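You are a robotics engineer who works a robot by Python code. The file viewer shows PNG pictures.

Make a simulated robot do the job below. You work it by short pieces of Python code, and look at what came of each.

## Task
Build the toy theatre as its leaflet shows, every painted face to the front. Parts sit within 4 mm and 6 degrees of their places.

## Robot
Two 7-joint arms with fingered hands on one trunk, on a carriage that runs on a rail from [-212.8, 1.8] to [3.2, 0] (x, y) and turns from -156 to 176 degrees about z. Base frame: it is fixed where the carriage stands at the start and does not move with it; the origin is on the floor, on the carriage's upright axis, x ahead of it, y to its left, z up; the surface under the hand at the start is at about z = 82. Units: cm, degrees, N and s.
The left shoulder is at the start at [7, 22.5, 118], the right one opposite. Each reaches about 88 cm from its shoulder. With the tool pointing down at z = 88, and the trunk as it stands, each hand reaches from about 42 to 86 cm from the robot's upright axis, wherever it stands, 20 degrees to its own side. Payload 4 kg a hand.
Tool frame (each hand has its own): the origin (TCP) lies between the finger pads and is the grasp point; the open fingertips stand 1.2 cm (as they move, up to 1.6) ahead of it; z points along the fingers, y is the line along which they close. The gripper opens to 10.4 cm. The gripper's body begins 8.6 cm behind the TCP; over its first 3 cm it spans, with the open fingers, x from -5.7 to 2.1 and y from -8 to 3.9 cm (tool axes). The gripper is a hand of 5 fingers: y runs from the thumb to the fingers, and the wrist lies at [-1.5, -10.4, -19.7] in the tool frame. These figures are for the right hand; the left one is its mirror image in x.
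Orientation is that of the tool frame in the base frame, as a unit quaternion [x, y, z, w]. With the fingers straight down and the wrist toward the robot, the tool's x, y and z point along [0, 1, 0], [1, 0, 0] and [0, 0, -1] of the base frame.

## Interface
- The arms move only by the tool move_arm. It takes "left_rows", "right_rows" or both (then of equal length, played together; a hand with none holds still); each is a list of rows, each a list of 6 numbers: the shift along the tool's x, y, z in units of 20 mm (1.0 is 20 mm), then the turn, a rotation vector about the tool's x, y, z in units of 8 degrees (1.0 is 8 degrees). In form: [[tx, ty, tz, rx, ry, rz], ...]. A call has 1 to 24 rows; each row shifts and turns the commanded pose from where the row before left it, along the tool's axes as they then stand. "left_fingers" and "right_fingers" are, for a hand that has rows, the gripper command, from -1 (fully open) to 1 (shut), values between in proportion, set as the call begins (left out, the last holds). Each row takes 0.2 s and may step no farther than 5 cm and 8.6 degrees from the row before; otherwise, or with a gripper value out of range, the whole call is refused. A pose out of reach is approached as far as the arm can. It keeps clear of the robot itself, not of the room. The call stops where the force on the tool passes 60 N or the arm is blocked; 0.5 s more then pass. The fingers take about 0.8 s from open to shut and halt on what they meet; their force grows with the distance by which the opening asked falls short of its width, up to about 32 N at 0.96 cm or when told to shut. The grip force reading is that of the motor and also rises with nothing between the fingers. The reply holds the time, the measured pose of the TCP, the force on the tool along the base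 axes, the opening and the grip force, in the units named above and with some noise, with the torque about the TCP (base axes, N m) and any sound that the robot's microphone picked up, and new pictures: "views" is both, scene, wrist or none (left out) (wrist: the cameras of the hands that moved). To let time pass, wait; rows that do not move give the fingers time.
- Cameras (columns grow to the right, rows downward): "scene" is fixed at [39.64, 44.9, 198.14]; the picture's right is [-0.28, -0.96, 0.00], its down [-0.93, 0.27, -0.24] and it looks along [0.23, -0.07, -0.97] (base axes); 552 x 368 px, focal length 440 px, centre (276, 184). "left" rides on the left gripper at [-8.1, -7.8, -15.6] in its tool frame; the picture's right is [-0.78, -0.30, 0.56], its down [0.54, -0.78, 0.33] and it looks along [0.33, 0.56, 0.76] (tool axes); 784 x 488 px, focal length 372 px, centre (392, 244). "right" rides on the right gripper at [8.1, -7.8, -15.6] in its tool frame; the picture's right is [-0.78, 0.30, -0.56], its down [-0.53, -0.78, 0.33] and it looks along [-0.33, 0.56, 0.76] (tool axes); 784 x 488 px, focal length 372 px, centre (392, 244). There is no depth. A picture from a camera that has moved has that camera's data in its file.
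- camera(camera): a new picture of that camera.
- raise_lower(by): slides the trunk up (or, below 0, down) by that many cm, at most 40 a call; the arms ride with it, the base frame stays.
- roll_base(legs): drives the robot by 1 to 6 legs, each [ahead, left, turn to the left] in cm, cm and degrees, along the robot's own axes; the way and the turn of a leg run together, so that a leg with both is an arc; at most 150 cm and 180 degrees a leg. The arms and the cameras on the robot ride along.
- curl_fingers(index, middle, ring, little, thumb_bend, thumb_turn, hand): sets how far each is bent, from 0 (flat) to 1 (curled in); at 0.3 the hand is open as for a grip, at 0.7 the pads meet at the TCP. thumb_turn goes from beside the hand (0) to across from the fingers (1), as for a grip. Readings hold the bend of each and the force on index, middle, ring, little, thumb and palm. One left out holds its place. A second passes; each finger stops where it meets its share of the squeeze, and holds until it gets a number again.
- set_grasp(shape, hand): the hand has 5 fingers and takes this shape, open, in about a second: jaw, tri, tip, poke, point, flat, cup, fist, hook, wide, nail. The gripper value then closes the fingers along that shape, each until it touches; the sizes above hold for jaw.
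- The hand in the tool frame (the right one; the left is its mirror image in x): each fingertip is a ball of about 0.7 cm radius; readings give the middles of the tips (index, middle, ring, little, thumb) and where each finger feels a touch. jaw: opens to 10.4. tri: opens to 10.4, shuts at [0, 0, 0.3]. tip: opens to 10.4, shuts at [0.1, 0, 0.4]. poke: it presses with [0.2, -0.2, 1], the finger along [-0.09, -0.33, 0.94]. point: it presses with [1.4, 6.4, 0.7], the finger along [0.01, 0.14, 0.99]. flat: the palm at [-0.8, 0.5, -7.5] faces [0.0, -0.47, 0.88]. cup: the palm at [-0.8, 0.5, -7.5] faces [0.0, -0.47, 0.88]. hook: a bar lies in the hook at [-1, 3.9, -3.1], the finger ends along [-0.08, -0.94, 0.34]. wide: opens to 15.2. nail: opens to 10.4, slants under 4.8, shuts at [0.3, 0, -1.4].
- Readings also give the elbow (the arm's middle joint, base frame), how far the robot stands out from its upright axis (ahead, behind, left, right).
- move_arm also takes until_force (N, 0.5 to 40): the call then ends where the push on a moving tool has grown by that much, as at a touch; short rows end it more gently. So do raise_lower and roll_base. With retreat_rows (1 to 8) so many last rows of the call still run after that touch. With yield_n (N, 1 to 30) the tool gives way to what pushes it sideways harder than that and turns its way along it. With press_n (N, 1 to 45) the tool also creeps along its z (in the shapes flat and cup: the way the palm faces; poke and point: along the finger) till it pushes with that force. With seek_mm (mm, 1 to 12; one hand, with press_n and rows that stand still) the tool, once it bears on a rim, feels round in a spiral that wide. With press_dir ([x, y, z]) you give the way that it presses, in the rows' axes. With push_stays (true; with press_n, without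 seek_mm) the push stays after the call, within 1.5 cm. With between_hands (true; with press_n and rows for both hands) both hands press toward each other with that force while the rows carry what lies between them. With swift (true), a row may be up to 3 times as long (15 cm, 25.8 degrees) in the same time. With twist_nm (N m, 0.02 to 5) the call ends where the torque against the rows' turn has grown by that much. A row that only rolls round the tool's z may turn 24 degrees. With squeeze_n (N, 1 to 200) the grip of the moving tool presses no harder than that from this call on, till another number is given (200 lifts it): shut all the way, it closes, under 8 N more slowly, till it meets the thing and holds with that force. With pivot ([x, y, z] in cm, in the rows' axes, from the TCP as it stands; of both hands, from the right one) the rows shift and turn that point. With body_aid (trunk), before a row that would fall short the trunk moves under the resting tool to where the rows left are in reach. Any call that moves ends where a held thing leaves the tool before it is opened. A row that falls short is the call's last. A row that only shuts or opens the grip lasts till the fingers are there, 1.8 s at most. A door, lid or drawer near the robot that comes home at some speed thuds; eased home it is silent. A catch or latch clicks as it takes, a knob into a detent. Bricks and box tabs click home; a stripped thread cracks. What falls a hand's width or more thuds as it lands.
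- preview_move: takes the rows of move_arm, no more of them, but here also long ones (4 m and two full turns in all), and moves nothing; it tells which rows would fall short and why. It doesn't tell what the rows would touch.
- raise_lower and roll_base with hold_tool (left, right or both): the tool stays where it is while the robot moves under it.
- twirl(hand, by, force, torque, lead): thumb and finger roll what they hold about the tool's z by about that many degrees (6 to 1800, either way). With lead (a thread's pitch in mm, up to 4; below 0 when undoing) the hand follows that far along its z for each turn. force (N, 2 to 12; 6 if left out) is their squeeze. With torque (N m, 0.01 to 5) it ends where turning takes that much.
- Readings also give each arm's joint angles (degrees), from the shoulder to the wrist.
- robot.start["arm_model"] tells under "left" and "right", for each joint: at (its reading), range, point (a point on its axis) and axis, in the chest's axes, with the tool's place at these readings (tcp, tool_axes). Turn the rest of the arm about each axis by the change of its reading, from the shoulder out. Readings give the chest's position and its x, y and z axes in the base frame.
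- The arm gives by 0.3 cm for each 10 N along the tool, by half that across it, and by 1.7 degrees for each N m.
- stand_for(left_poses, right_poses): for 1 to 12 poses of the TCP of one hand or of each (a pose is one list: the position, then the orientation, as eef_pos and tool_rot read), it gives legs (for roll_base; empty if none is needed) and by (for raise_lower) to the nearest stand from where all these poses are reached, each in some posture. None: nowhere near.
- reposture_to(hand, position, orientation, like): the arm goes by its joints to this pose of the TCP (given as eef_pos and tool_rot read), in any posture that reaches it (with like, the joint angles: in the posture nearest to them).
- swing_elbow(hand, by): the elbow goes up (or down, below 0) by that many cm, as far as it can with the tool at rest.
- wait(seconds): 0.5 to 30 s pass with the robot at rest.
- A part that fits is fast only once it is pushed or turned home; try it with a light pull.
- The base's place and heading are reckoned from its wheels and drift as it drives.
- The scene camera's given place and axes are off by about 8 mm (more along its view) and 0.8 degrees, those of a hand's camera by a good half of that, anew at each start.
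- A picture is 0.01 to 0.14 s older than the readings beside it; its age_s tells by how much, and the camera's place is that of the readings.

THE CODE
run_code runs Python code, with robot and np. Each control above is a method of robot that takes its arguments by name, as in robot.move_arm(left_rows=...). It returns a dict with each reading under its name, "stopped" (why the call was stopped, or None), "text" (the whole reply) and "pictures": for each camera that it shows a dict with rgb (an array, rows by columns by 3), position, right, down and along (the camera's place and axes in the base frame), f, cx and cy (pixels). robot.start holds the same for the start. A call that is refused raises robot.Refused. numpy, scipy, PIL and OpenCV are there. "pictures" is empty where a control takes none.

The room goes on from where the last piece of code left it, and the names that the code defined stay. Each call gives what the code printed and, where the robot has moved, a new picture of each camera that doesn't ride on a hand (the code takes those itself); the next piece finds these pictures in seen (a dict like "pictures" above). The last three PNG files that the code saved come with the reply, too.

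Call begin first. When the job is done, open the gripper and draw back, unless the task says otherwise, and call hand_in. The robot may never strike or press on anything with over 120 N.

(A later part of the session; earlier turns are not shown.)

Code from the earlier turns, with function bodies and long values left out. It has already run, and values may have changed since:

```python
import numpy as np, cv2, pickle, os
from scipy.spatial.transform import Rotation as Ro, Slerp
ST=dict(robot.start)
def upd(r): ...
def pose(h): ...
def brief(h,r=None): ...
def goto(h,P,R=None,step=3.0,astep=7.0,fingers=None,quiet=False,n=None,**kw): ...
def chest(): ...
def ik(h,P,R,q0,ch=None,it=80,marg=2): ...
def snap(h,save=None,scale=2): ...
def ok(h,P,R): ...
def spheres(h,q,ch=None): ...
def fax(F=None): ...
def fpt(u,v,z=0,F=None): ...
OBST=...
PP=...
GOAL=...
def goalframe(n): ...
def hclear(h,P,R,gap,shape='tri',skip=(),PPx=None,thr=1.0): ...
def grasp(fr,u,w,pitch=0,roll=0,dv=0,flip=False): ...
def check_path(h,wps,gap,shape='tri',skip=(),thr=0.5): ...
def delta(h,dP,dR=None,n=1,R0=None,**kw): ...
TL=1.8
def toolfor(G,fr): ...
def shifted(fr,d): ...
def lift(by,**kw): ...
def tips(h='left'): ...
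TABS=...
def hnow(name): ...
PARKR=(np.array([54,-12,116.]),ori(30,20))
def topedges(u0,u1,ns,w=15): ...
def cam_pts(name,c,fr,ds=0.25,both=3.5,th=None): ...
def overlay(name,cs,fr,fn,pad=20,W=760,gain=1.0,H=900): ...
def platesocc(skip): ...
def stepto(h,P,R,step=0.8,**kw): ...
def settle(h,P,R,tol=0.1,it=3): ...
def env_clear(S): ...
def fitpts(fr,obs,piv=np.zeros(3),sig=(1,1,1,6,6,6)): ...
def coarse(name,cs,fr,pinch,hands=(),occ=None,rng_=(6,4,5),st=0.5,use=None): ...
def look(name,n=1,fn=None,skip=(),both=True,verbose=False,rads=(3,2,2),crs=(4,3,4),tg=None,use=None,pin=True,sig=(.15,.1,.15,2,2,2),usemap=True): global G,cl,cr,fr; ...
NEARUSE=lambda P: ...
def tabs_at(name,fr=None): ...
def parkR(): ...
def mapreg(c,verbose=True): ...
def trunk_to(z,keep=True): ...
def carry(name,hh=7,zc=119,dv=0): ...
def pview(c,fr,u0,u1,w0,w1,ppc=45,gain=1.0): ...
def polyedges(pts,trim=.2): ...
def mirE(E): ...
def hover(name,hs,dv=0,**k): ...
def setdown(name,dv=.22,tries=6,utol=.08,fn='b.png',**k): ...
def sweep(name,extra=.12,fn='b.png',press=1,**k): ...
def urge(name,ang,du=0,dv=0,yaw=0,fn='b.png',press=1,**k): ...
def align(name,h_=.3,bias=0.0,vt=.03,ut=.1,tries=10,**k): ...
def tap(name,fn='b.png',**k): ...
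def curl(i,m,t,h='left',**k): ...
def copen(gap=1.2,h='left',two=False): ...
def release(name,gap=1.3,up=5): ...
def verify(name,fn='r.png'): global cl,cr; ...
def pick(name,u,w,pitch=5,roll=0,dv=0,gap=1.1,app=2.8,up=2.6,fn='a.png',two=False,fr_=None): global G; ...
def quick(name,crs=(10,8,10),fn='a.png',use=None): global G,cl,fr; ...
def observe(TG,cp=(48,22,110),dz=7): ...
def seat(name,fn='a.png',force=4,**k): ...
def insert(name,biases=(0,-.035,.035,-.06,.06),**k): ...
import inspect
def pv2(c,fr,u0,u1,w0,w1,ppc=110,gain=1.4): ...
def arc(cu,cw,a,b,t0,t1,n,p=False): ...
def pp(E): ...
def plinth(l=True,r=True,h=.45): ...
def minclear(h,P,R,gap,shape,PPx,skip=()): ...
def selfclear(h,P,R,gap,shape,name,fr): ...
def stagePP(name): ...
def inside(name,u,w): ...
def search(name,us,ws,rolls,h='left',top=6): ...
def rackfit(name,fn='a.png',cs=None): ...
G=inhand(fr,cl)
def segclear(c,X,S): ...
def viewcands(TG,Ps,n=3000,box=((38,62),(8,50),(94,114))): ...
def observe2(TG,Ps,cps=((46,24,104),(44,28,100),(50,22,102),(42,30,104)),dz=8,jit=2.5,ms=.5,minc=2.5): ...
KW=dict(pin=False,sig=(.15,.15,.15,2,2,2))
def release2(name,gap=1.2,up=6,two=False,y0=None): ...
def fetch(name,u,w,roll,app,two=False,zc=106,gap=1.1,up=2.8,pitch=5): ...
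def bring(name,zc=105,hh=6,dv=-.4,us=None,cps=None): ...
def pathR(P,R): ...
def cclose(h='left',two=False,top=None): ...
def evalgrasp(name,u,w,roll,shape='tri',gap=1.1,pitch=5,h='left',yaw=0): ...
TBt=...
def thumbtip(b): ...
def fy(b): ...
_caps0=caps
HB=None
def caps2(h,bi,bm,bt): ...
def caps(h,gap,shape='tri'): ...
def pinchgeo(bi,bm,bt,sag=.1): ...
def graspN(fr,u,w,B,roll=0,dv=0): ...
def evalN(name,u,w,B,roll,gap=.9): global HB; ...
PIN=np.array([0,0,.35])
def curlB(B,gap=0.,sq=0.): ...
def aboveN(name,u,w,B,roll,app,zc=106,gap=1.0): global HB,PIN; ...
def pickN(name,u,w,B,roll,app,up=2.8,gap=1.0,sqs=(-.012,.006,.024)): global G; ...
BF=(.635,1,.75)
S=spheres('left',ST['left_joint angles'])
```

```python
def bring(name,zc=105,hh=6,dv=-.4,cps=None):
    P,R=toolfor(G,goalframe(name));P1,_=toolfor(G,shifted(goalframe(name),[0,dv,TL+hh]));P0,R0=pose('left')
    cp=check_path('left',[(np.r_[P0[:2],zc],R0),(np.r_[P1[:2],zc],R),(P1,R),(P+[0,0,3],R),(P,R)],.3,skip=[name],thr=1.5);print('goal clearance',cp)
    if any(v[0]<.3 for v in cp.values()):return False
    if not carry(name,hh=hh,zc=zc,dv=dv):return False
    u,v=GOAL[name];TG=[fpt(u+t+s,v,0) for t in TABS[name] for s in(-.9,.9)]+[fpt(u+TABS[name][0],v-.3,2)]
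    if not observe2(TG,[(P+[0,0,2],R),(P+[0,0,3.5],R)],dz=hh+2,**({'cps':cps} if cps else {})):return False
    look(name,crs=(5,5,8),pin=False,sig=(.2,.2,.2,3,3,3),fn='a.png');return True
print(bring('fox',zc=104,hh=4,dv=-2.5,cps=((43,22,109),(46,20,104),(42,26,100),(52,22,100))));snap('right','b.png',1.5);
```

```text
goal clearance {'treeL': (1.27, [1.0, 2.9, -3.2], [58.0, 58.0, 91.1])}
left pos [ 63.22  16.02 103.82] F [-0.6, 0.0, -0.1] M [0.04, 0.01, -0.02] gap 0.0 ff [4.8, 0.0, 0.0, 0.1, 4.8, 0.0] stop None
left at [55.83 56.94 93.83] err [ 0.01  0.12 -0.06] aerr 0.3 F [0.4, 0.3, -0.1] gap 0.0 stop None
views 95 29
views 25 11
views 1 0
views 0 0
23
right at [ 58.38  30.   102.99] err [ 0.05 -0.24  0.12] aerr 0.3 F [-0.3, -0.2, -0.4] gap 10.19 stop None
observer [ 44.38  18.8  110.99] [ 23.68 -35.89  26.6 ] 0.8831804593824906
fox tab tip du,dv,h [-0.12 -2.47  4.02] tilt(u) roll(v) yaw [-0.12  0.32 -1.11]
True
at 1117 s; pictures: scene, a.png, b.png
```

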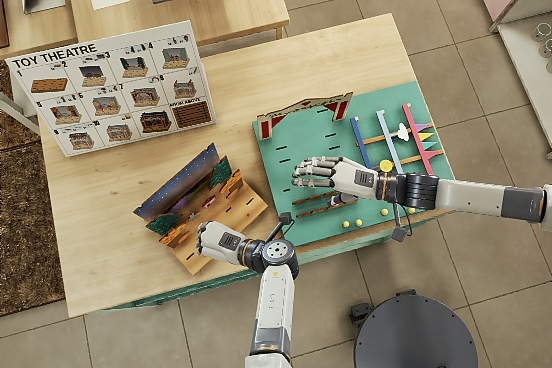

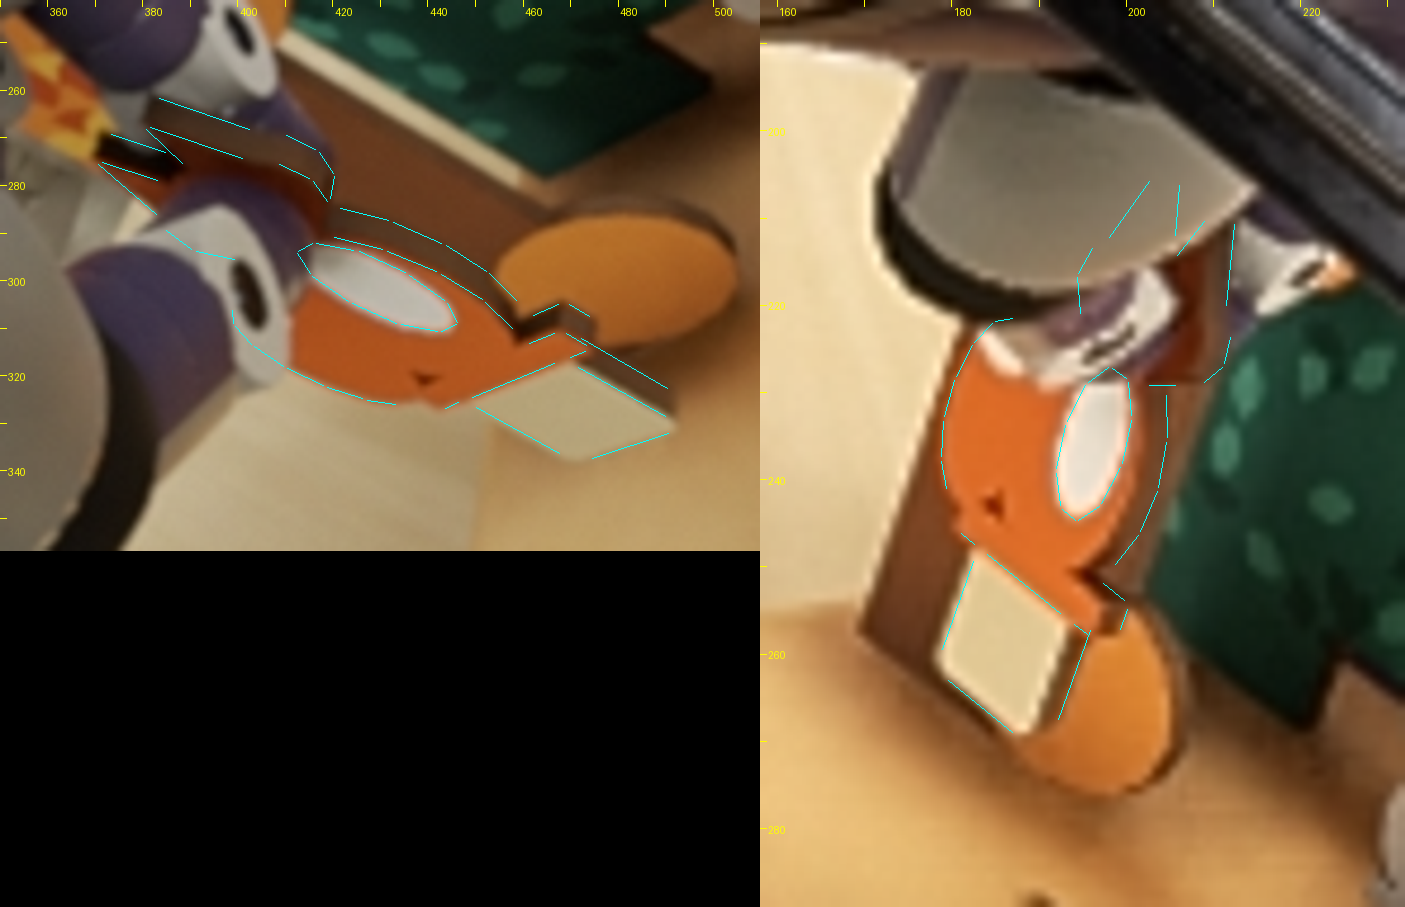

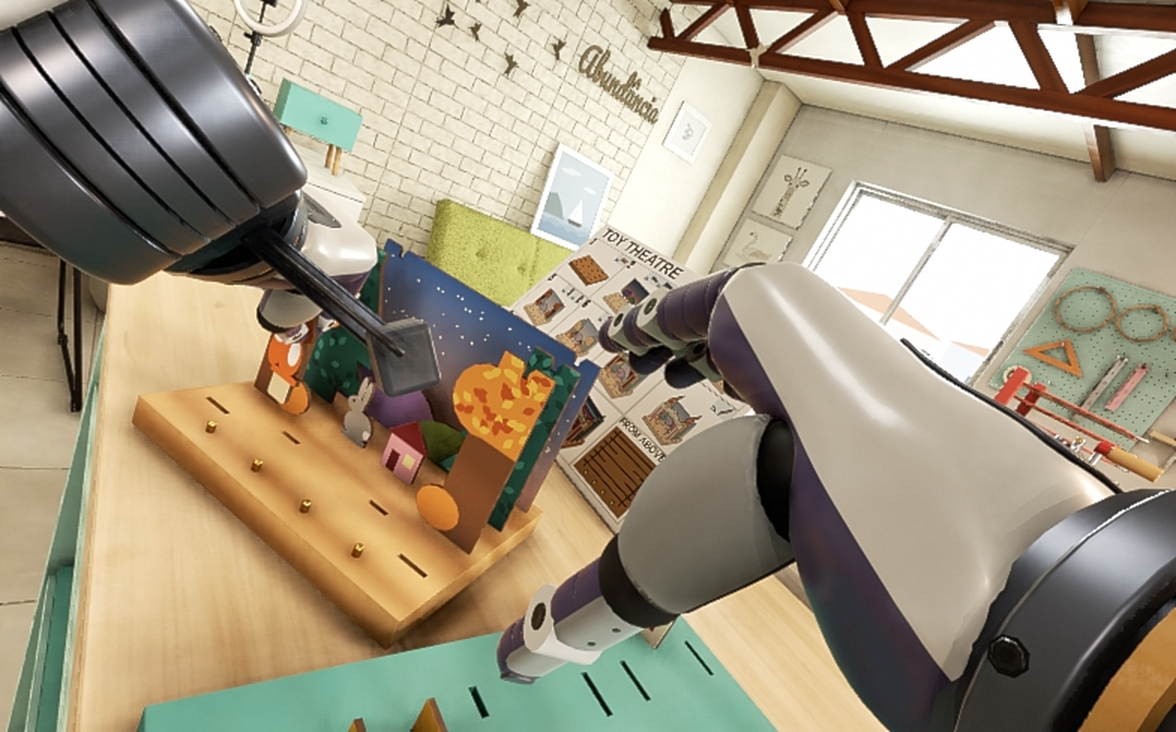

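```python
hover('fox',[2.2],dv=-.8,crs=(2,2,3),**KW);hover('fox',[1.2],dv=0,crs=(2,2,3),fn='a.png',**KW);brief('left')
print(hclear('left',*toolfor(G,goalframe('fox')),.9,skip=['fox'],thr=2))
print(align('fox',**KW));print(tap('fox',**KW));tips()
```

```text
fox tab tip du,dv,h [ 0.   -0.86  2.29] tilt(u) roll(v) yaw [-0.05  0.58  1.2 ]
fox tab tip du,dv,h [ 0.16 -0.1   1.19] tilt(u) roll(v) yaw [-0.83 -0.83 -0.66]
left pos [58.11 58.   91.06] F [-0.5, -0.6, -0.5] M [0.05, 0.01, -0.01] gap 0.0 ff [4.9, 0.1, 0.1, 0.1, 4.8, 0.0] stop None
{'treeL': (1.85, [-0.6, 2.1, 0.4])}
fox tab tip du,dv,h [-0.06  0.03  0.38] tilt(u) roll(v) yaw [-0.22 -0.16  0.14]
fox tab tip du,dv,h [-0.08  0.06  0.37] tilt(u) roll(v) yaw [-0.27 -0.28  0.23]
fox tab tip du,dv,h [ 0.03 -0.05  0.41] tilt(u) roll(v) yaw [-0.14 -0.21  0.08]
fox tab tip du,dv,h [ 0.01 -0.03  0.39] tilt(u) roll(v) yaw [-0.22 -0.32  0.09]
True
tap False [0.3, 0.7, -0.6]
fox tab tip du,dv,h [-0.07  0.03 -0.47] tilt(u) roll(v) yaw [0.22 0.52 0.14]
True
1126.9 [[-0.64, 1.43, 0.37], [0.93, -0.77, -5.77]] [-0.19, 0.51, -0.2] [[-0.46, 1.13, 0.26], None, None, None, [-0.39, 0.85, -0.09]] [4.8, 0.0, 0.0, 0.1, 4.8, 0.0] [0.64, 1.0, 1.0, 1.0, 0.76, 1.0]
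at 1127 s; pictures: scene, a.png, b.png
```

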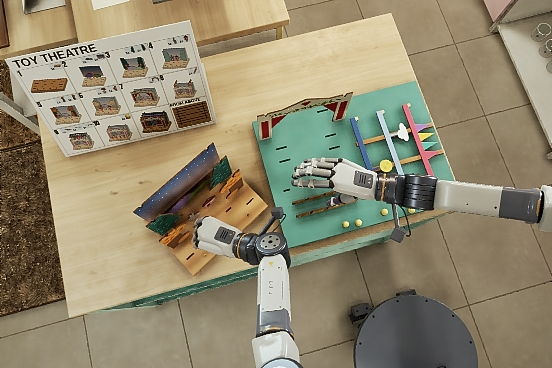

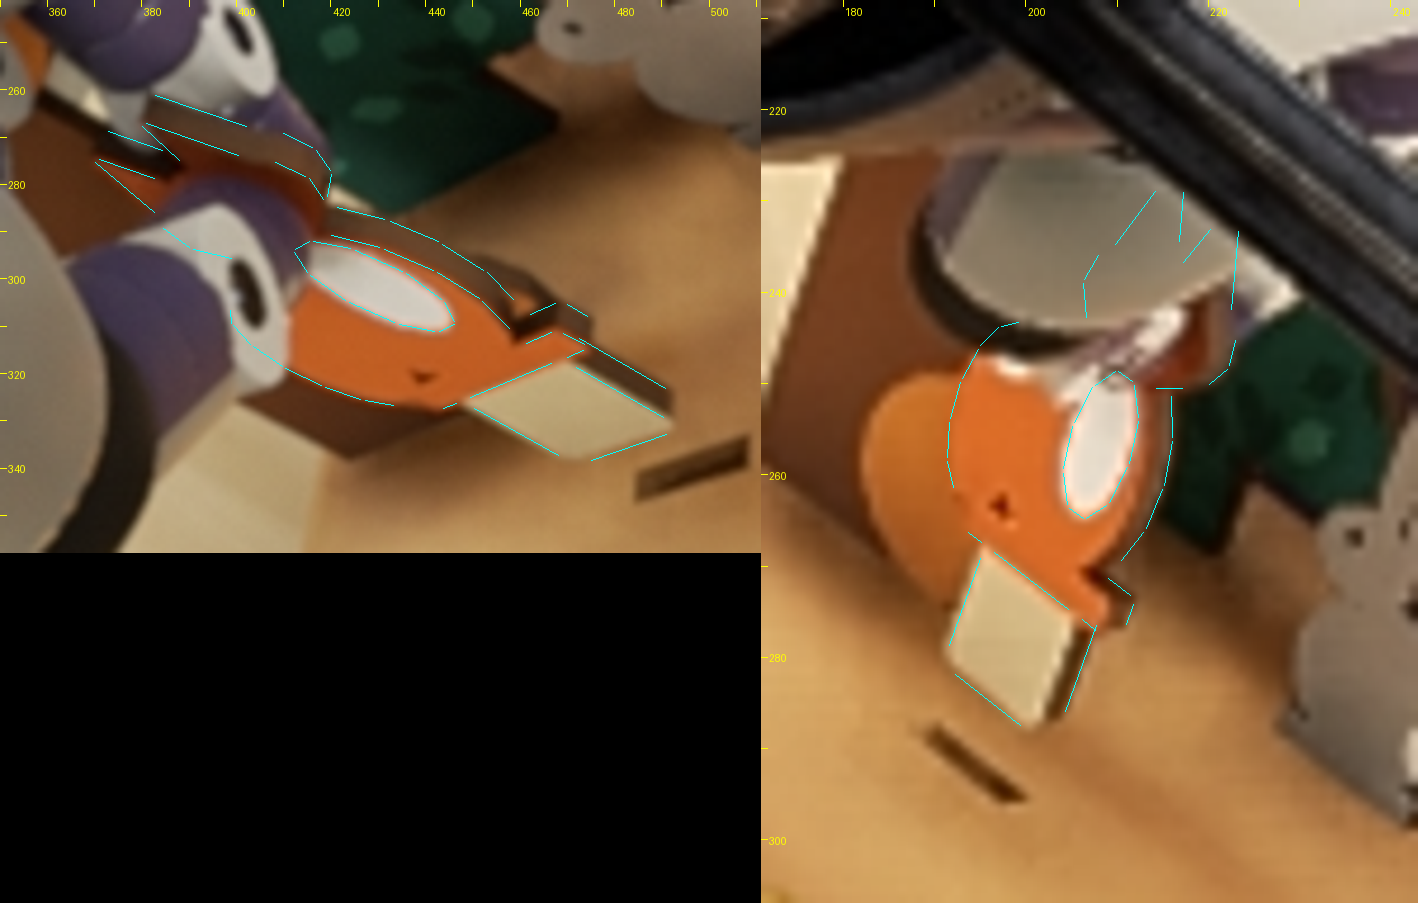

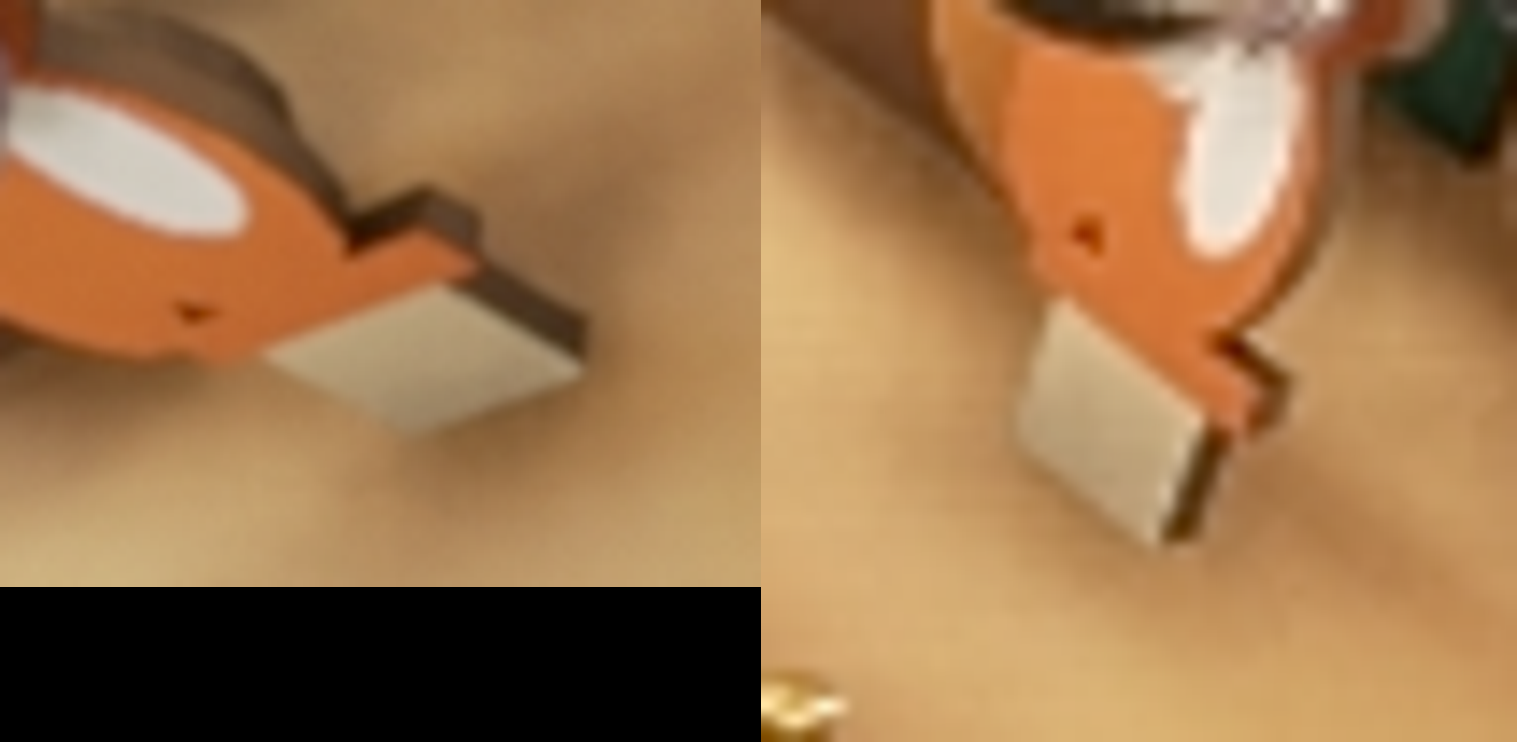

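```python
def releaseN(name,B,up=3.2,back=4,gap=1.0):
    curlB(B,.25);curlB(B,gap);brief('left');tips();PP[name]=goalframe(name)
    P,R=pose('left');V=fax()[1];print(check_path('left',[(P,R),(P+[0,0,up],R),(P+[0,0,up+1]-V*back,R),(P+[0,0,up+8]-V*back,R)],gap,thr=1))
    r=lift(up,until_force=3);brief('left')
    if not r['stopped'] and back: delta('left',np.array([0,0,1.])-V*back,n=5,until_force=4);brief('left')
res=seat('fox',force=3,**KW);print(res);brief('left');tips()
if res: releaseN('fox',BF);verify('fox')
```

```text
fox tab tip du,dv,h [-0.07  0.03 -0.47] tilt(u) roll(v) yaw [0.22 0.52 0.14]
moved [ 0.05  0.07 -1.48] F [-0.12  0.31  0.07] M [-0.01  0.04  0.  ] None
moved [ 0.18 -0.11  0.04] F [-0.62  0.29  2.38] M [ 0.02 -0.    0.01] None
fox tab tip du,dv,h [-0.24  0.13 -1.81] tilt(u) roll(v) yaw [1.3  2.54 0.63]
True
left pos [58.09 57.76 88.02] F [-0.1, 0.5, 3.1] M [0.02, -0.04, 0.04] gap 0.0 ff [5.0, 0.1, 0.0, 0.0, 4.9, 0.0] stop None
1131.5 [[-0.6, 1.39, 0.52], [0.93, -0.77, -5.77]] [-0.21, 0.64, -0.29] [[-0.51, 1.09, 0.31], None, None, None, [-0.49, 0.85, -0.07]] [5.0, 0.1, 0.0, 0.0, 4.9, 0.0] [0.64, 1.0, 1.0, 1.0, 0.76, 1.0]
left pos [58.04 57.87 87.91] F [-0.9, -0.9, 0.5] M [0.0, -0.02, -0.01] gap 1.07 ff [0.0, 0.0, 0.1, 0.0, 0.1, 0.1] stop None
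1133.5 [[-0.62, 2.14, 0.38], [0.93, -0.77, -5.77]] [-0.09, -0.42, 0.2] [[-0.51, 1.09, 0.31], None, None, None, [-0.49, 0.85, -0.07]] [0.0, 0.0, 0.1, 0.0, 0.1, 0.1] [0.6, 1.0, 1.0, 1.0, 0.73, 1.0]
{'fox': (0.21, [-0.6, 2.1, 0.4], [58.0, 57.9, 87.9])}
left pos [58.02 57.89 90.43] F [0.4, 0.1, 0.5] M [-0.02, 0.0, 0.0] gap 1.07 ff [0.0, 0.0, 0.0, 0.0, 0.0, 0.0] stop None
left pos [54.41 56.05 91.41] F [0.6, 0.8, 0.2] M [0.0, 0.0, -0.05] gap 1.07 ff [0.0, 0.0, 0.1, 0.0, 0.0, 0.1] stop None
fox tab tip du,dv,h [-0.02 -0.05 -1.79] tilt(u) roll(v) yaw [-0.78 -0.19  0.52]
at 1138 s; pictures: scene, a.png, r.png
```

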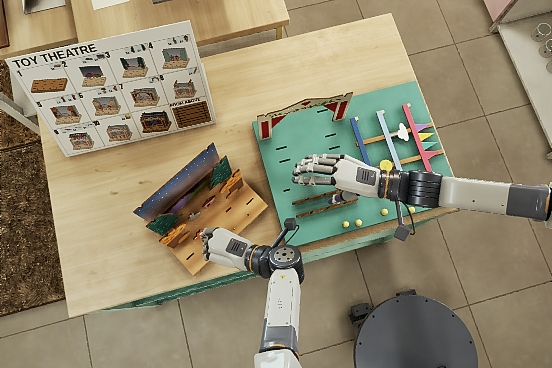

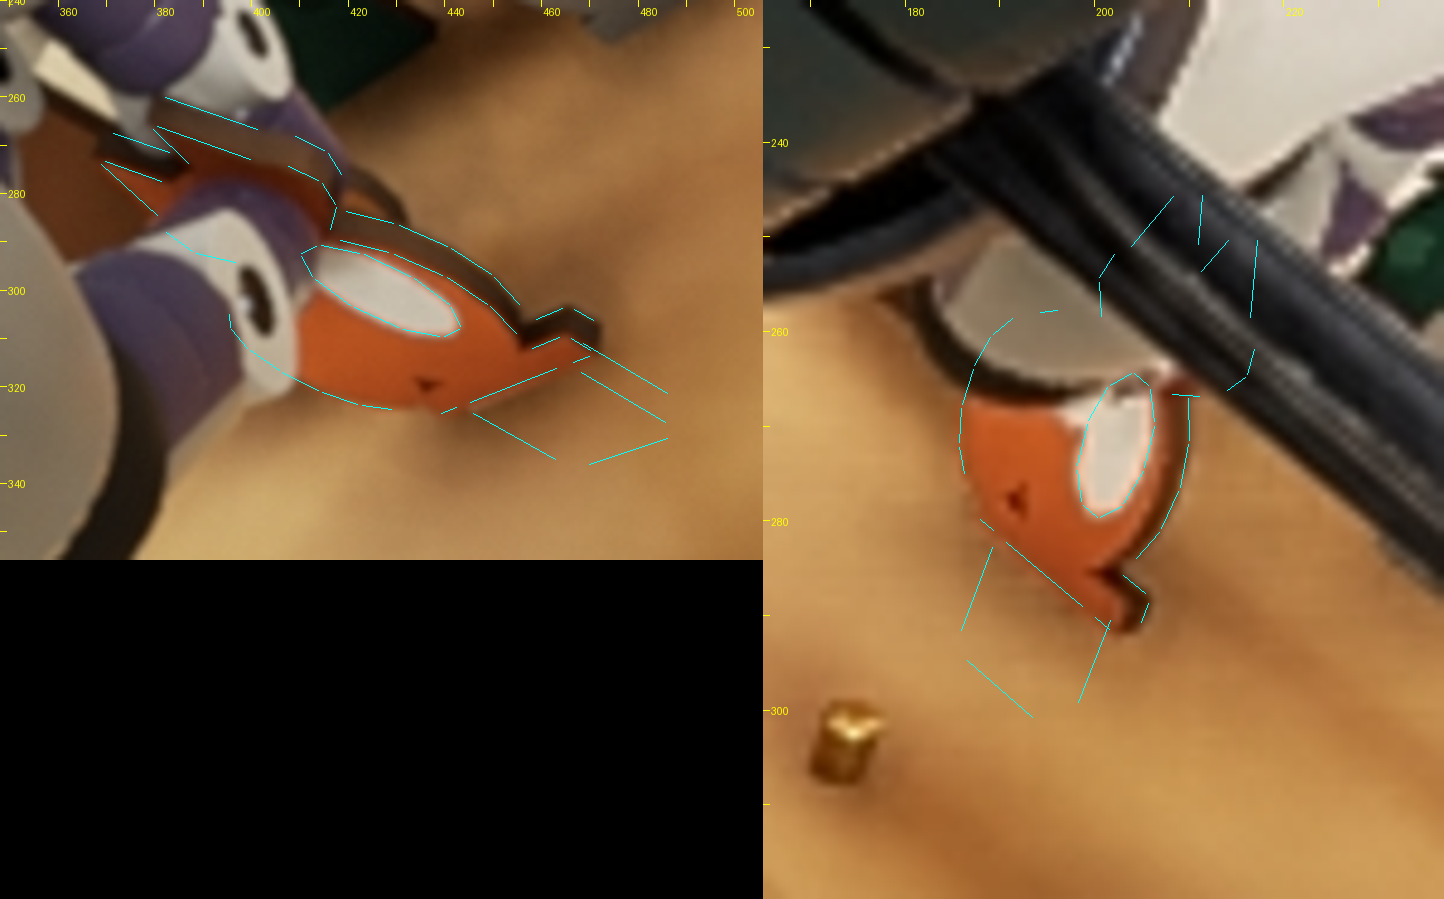

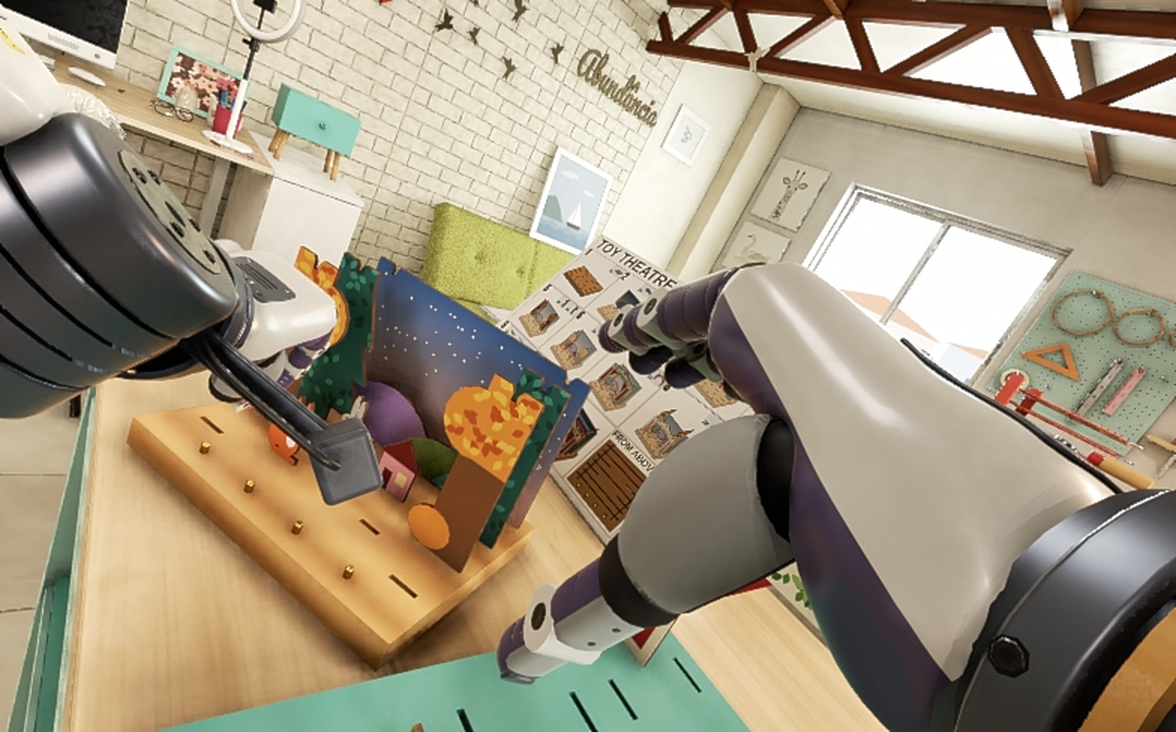

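```python
parkR();goto('left',pose('left')[0]+[-2,-1,22],quiet=True);print(chest()[0]);lift(133.5-chest()[0][2]);print(pose('left')[0],pose('right')[0]);goto('right',*PARKR,quiet=True)
BM=BF
for u in(-.3,0):
  for roll in(-12,-18,-24): print(u,roll,evalN('mush',u,3.15,BM,roll))
if aboveN('mush',-.15,3.15,BM,-18,2.3,zc=104) and pickN('mush',-.15,3.15,BM,-18,2.3): G0=G;quick('mush',crs=(14,12,16))
```

```text
[  3.06  -0.01 144.52]
[ 52.27  55.02 102.56] [ 54.14 -12.27 105.07]
-0.3 -12 ([('rail1', (1.54, [-0.2, -1.1, -1.1])), ('treeR', (1.05, [-1.1, 3.4, -2.9]))], np.float64(1.58))
-0.3 -18 ([('rail1', (1.57, [-0.2, -1.1, -1.1])), ('treeR', (1.35, [-1.0, 3.1, -1.9]))], np.float64(1.55))
-0.3 -24 ([('rail1', (1.58, [-0.2, -1.1, -1.1])), ('treeR', (1.61, [-0.9, 3.0, -1.5]))], np.float64(1.53))
0 -12 ([('rail1', (1.54, [-0.2, -1.1, -1.1])), ('treeR', (0.77, [-1.1, 3.4, -2.9]))], np.float64(1.53))
0 -18 ([('rail1', (1.57, [-0.2, -1.1, -1.1])), ('treeR', (1.07, [-1.0, 3.1, -1.9]))], np.float64(1.5))
0 -24 ([('rail1', (1.58, [-0.2, -1.1, -1.1])), ('treeR', (1.33, [-1.0, 3.1, -1.9]))], np.float64(1.45))
{} [(array([ 33.51,  52.36, -65.76,  91.35,   2.06, -36.94, 103.38]), 0.0003225068420950571), (array([ 30.81,  62.31, -61.59,  80.89,   4.25, -38.95, 119.68]), 0.01728102983159538)]
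1154.4 [[-0.62, 2.14, 0.38], [0.93, -0.77, -5.77]] [-0.09, -0.42, 0.2] [[-0.51, 1.09, 0.31], None, None, None, [-0.49, 0.85, -0.07]] [0.0, 0.0, 0.0, 0.0, 0.0, 0.0] [0.6, 1.0, 1.0, 1.0, 0.73, 1.0]
mush seen offset [ 0.06 -0.01 -0.  ]
clearance {'mush': (0.31, [-0.1, -0.4, 0.2], [63.3, 28.1, 88.3])}
settled err [-0.05 -0.01 -0.02]
left pos [63.25 28.2  87.18] F [-0.1, -0.5, 0.0] M [0.0, -0.01, -0.02] gap 1.07 ff [0.0, 0.1, 0.1, 0.1, 0.0, 0.0] stop None
[-0.04  0.07  0.02]
1163.0 [[-0.6, 1.81, 0.54], [0.93, -0.77, -5.77]] [-0.18, -0.02, 0.15] [[-0.51, 1.09, 0.31], None, None, None, [-0.49, 0.85, -0.07]] [0.1, 0.0, 0.1, 0.0, 0.0, 0.1] [0.61, 1.0, 1.0, 1.0, 0.73, 1.0]
1164.1 [[-0.68, 1.6, 0.31], [0.93, -0.77, -5.77]] [-0.15, 0.13, -0.11] [[-0.44, 1.19, 0.27], None, None, None, [-0.39, 0.62, 0.03]] [3.4, 0.1, 0.0, 0.0, 3.2, 0.0] [0.64, 1.0, 1.0, 1.0, 0.74, 1.0]
1165.1 [[-0.6, 1.62, 0.49], [0.93, -0.77, -5.77]] [-0.23, 0.32, -0.07] [[-0.39, 1.1, 0.36], None, None, None, [-0.39, 0.81, 0.08]] [5.3, 0.0, 0.0, 0.1, 5.1, 0.1] [0.62, 1.0, 1.0, 1.0, 0.76, 1.0]
1166.1 [[-0.6, 1.62, 0.49], [0.93, -0.77, -5.77]] [-0.23, 0.32, -0.07] [[-0.44, 1.15, 0.42], None, None, None, [-0.48, 0.81, 0.13]] [5.3, 0.0, 0.1, 0.0, 5.0, 0.1] [0.62, 1.0, 1.0, 1.0, 0.76, 1.0]
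left pos [63.25 28.2  87.17] F [0.5, -0.7, 0.0] M [0.01, -0.03, 0.02] gap 0.01 ff [5.3, 0.0, 0.1, 0.0, 5.0, 0.1] stop None
left pos [63.09 28.03 89.91] F [0.5, 0.4, 0.3] M [-0.01, 0.0, 0.0] gap 0.01 ff [5.4, 0.0, 0.0, 0.1, 5.2, 0.1] stop None
1169.5 [[-0.6, 1.62, 0.49], [0.93, -0.77, -5.77]] [-0.23, 0.32, -0.07] [[-0.35, 1.14, 0.17], None, None, None, [-0.38, 0.79, 0.13]] [5.4, 0.1, 0.0, 0.0, 5.2, 0.1] [0.62, 1.0, 1.0, 1.0, 0.76, 1.0]
change [-5.74  1.17  1.53] foot [63.7  28.08 85.3 ]
at 1169 s; pictures: scene, c.png, b.png, a.png
```

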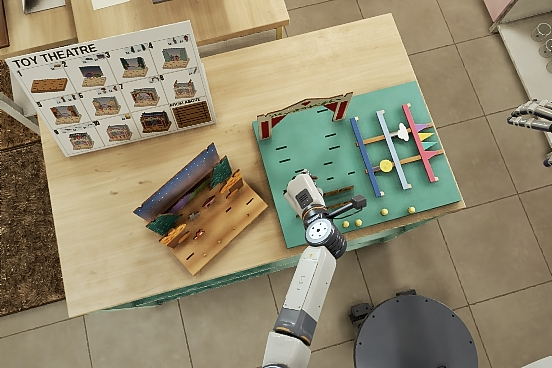

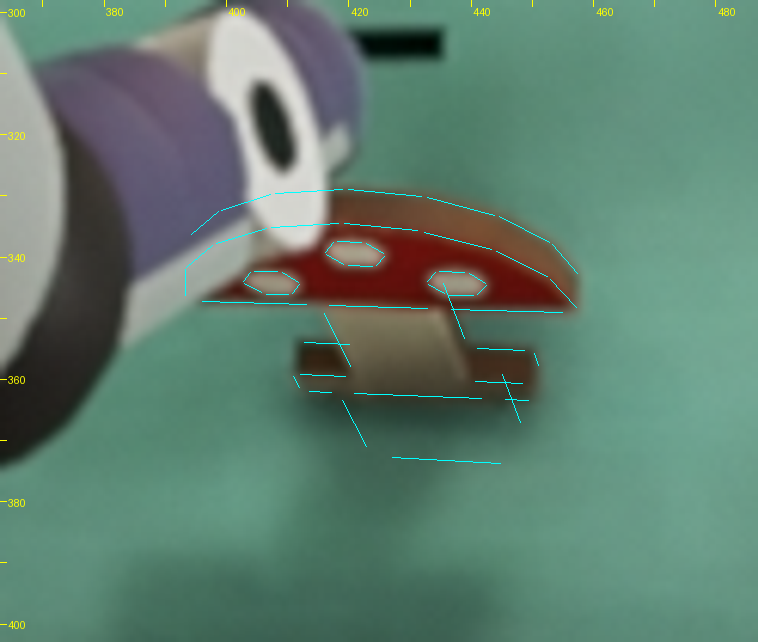

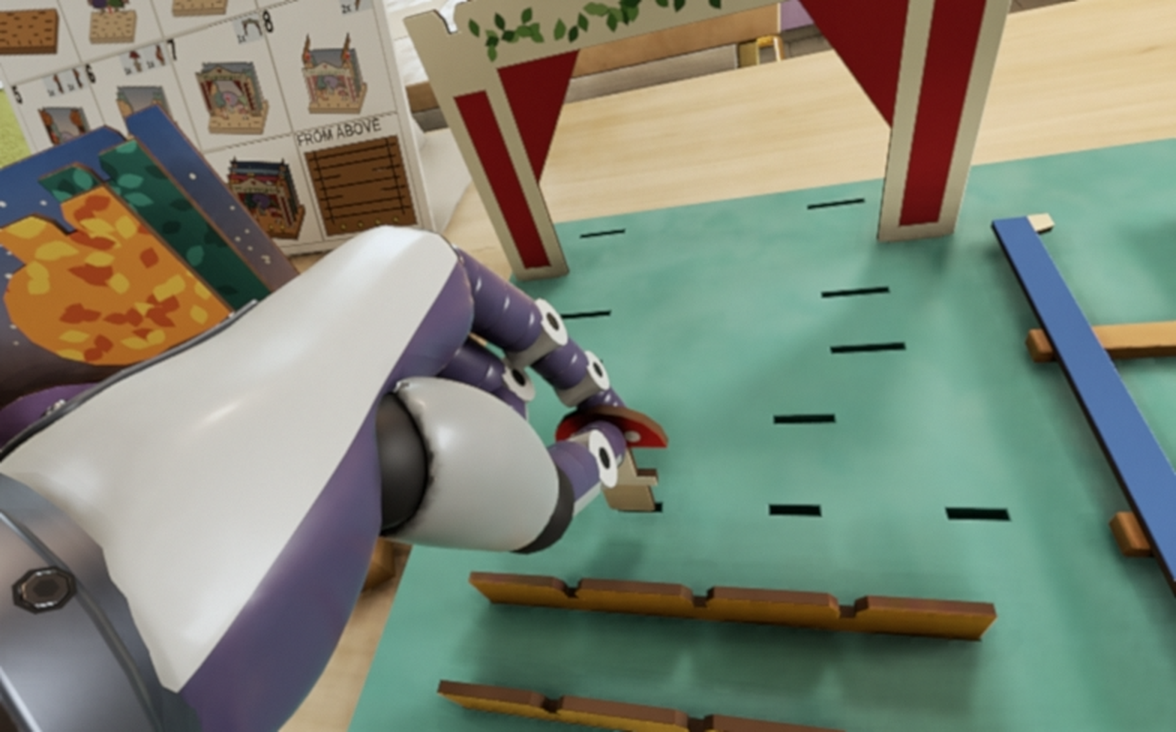

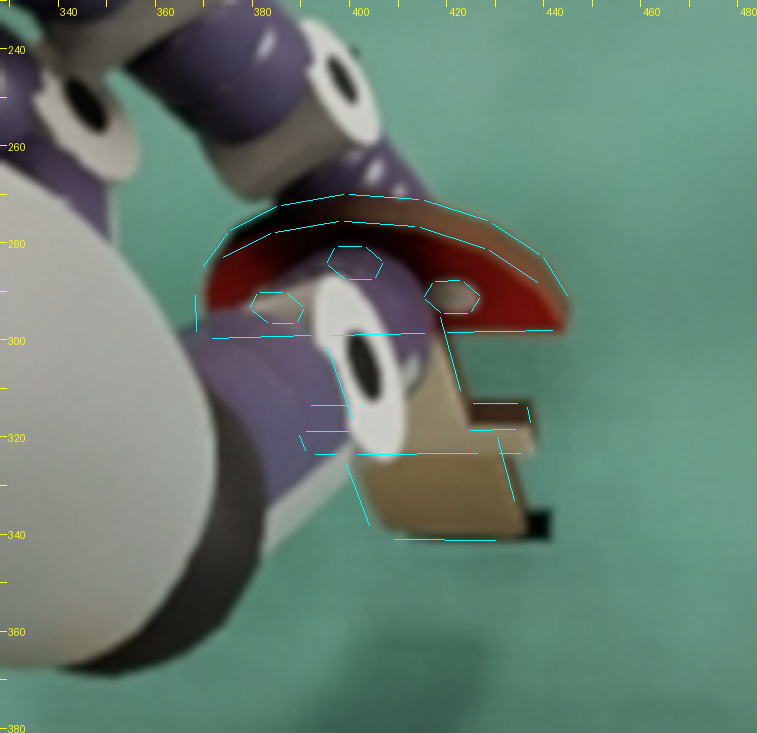

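```python
if bring('mush',zc=104,hh=4,dv=-2.5,cps=((43,22,109),(46,20,104),(42,26,100),(52,20,102))):
    hover('mush',[2.2],dv=-.8,crs=(2,2,3),**KW);hover('mush',[1.2],dv=0,crs=(2,2,3),fn='a.png',**KW);brief('left')
    print(hclear('left',*toolfor(G,goalframe('mush')),.9,skip=['mush'],thr=2))
snap('right','b.png',1.5);
```

```text
goal clearance {'treeR': (1.46, [-1.0, 3.1, -2.6], [62.5, 49.7, 90.2])}
left pos [ 63.42  28.25 103.83] F [-0.3, 0.4, 0.2] M [-0.01, 0.06, -0.02] gap 0.01 ff [5.4, 0.1, 0.0, 0.0, 5.4, 0.0] stop None
left at [60.05 48.4  92.87] err [-0.24 -0.1  -0.1 ] aerr 0.4 F [0.5, -0.2, -0.5] gap 0.01 stop None
views 90 28
views 20 6
views 3 0
views 8 5
39
right at [ 57.79  30.06 101.81] err [-0.14 -0.42 -0.1 ] aerr 0.4 F [0.7, -0.5, -0.3] gap 10.19 stop None
observer [ 42.8   21.5  110.98] [ 20.53 -36.04  26.6 ] 1.211162371420364
mush tab tip du,dv,h [ 0.08 -2.61  3.92] tilt(u) roll(v) yaw [ 0.15 -0.37 -1.71]
mush tab tip du,dv,h [ 0.06 -0.76  2.28] tilt(u) roll(v) yaw [ 0.4   0.04 -0.31]
mush tab tip du,dv,h [-0.03 -0.09  1.22] tilt(u) roll(v) yaw [-0.97 -0.09  0.99]
left pos [62.51 49.55 90.1 ] F [-1.2, -0.1, 0.0] M [0.0, 0.01, -0.01] gap 0.01 ff [5.5, 0.0, 0.0, 0.0, 5.5, 0.1] stop None
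{'treeR': (1.49, [-0.6, 2.1, 0.4])}
at 1188 s; pictures: scene, a.png, b.png
```

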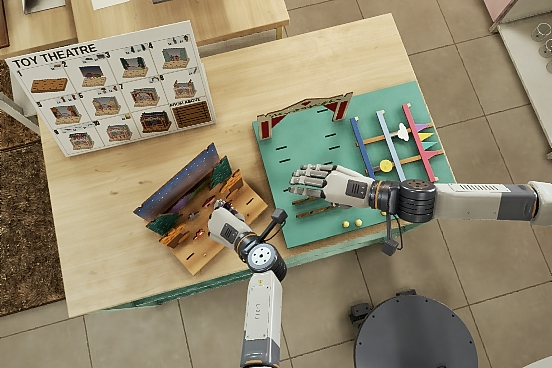

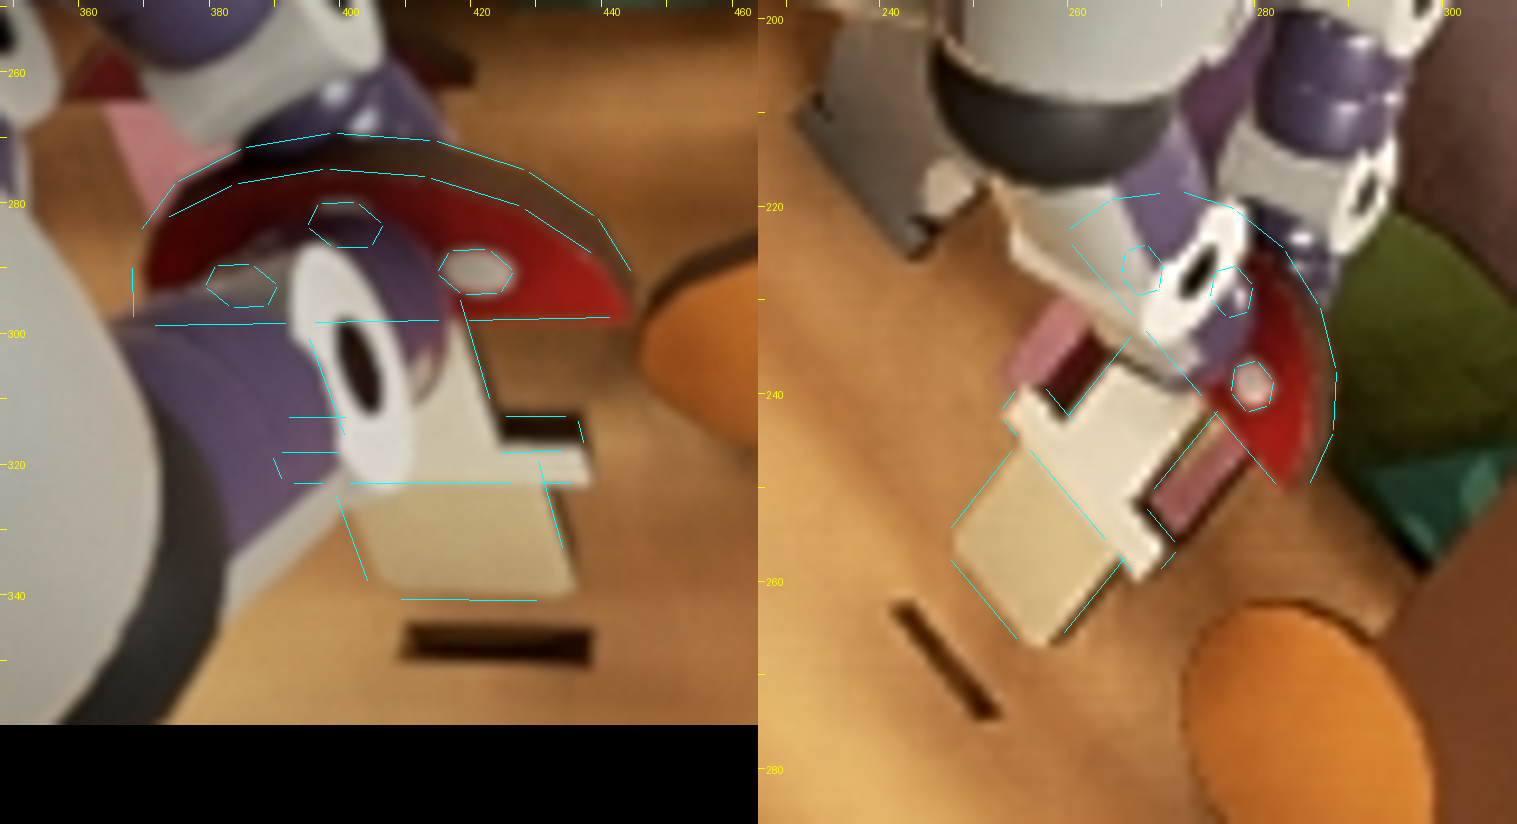

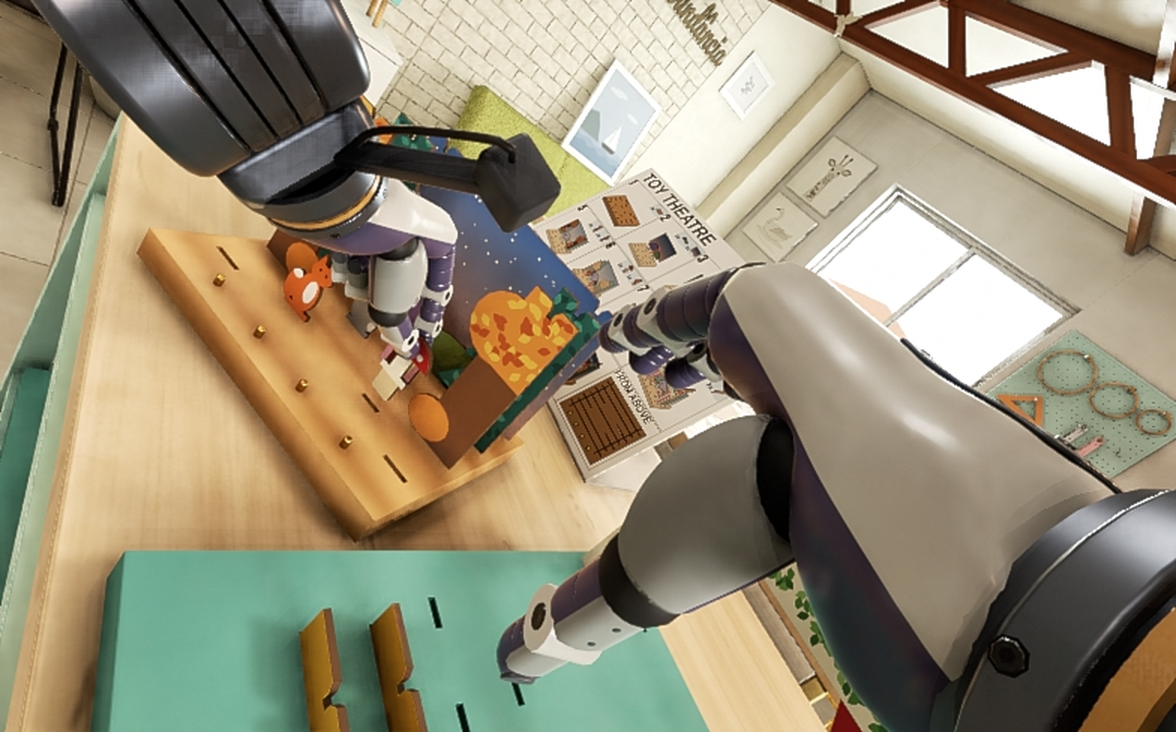

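```python
res=align('mush',**KW) and tap('mush',**KW) and seat('mush',force=3,**KW);print(res);brief('left');tips()
if res: releaseN('mush',BM);verify('mush')
```

```text
mush tab tip du,dv,h [ 0.08 -0.    0.41] tilt(u) roll(v) yaw [-0.46 -0.49  0.46]
tap False [0.1, -0.1, -0.7]
mush tab tip du,dv,h [ 0.06 -0.03 -0.52] tilt(u) roll(v) yaw [-0.37 -0.41 -1.1 ]
mush tab tip du,dv,h [ 0.06 -0.03 -0.52] tilt(u) roll(v) yaw [-0.37 -0.41 -1.1 ]
moved [-0.05 -0.16 -1.06] F [ 0.01 -0.15  0.12] M [ 0.02 -0.   -0.03] None
moved [ 0.12  0.06 -0.1 ] F [-0.   -0.07  2.82] M [ 0.04  0.01 -0.01] None
mush tab tip du,dv,h [-0.04 -0.27 -1.79] tilt(u) roll(v) yaw [-2.94  0.63  0.88]
True
left pos [62.47 49.56 87.09] F [0.6, -0.2, 3.5] M [0.03, -0.05, 0.0] gap 0.01 ff [5.8, 0.1, 0.0, 0.0, 6.0, 0.1] stop None
1195.6 [[-0.6, 1.62, 0.49], [0.93, -0.77, -5.77]] [-0.27, 0.46, -0.15] [[-0.54, 1.32, 0.14], None, None, None, [-0.42, 0.9, 0.08]] [5.8, 0.1, 0.0, 0.0, 6.0, 0.1] [0.62, 1.0, 1.0, 1.0, 0.76, 1.0]
left pos [62.47 49.54 86.87] F [0.7, 0.9, 0.4] M [-0.01, 0.02, -0.03] gap 1.1 ff [0.0, 0.0, 0.0, 0.0, 0.0, 0.0] stop None
1197.7 [[-0.61, 2.1, 0.36], [0.93, -0.77, -5.77]] [-0.1, -0.35, 0.22] [[-0.54, 1.32, 0.14], None, None, None, [-0.42, 0.9, 0.08]] [0.0, 0.0, 0.0, 0.0, 0.0, 0.0] [0.59, 1.0, 1.0, 1.0, 0.73, 1.0]
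{'mush': (0.22, [-0.6, 2.1, 0.4], [62.5, 49.5, 86.9])}
left pos [62.38 49.62 90.12] F [-0.4, -0.9, -0.4] M [-0.01, -0.04, 0.01] gap 1.1 ff [0.0, 0.0, 0.0, 0.0, 0.1, 0.0] stop None
left pos [58.78 47.68 91.22] F [-0.4, -1.2, 0.2] M [0.01, -0.01, 0.0] gap 1.1 ff [0.0, 0.0, 0.0, 0.1, 0.0, 0.0] stop None
mush tab tip du,dv,h [-0.05 -0.02 -1.79] tilt(u) roll(v) yaw [-0.25  0.06  0.11]
at 1202 s; pictures: scene, b.png, a.png, r.png
```

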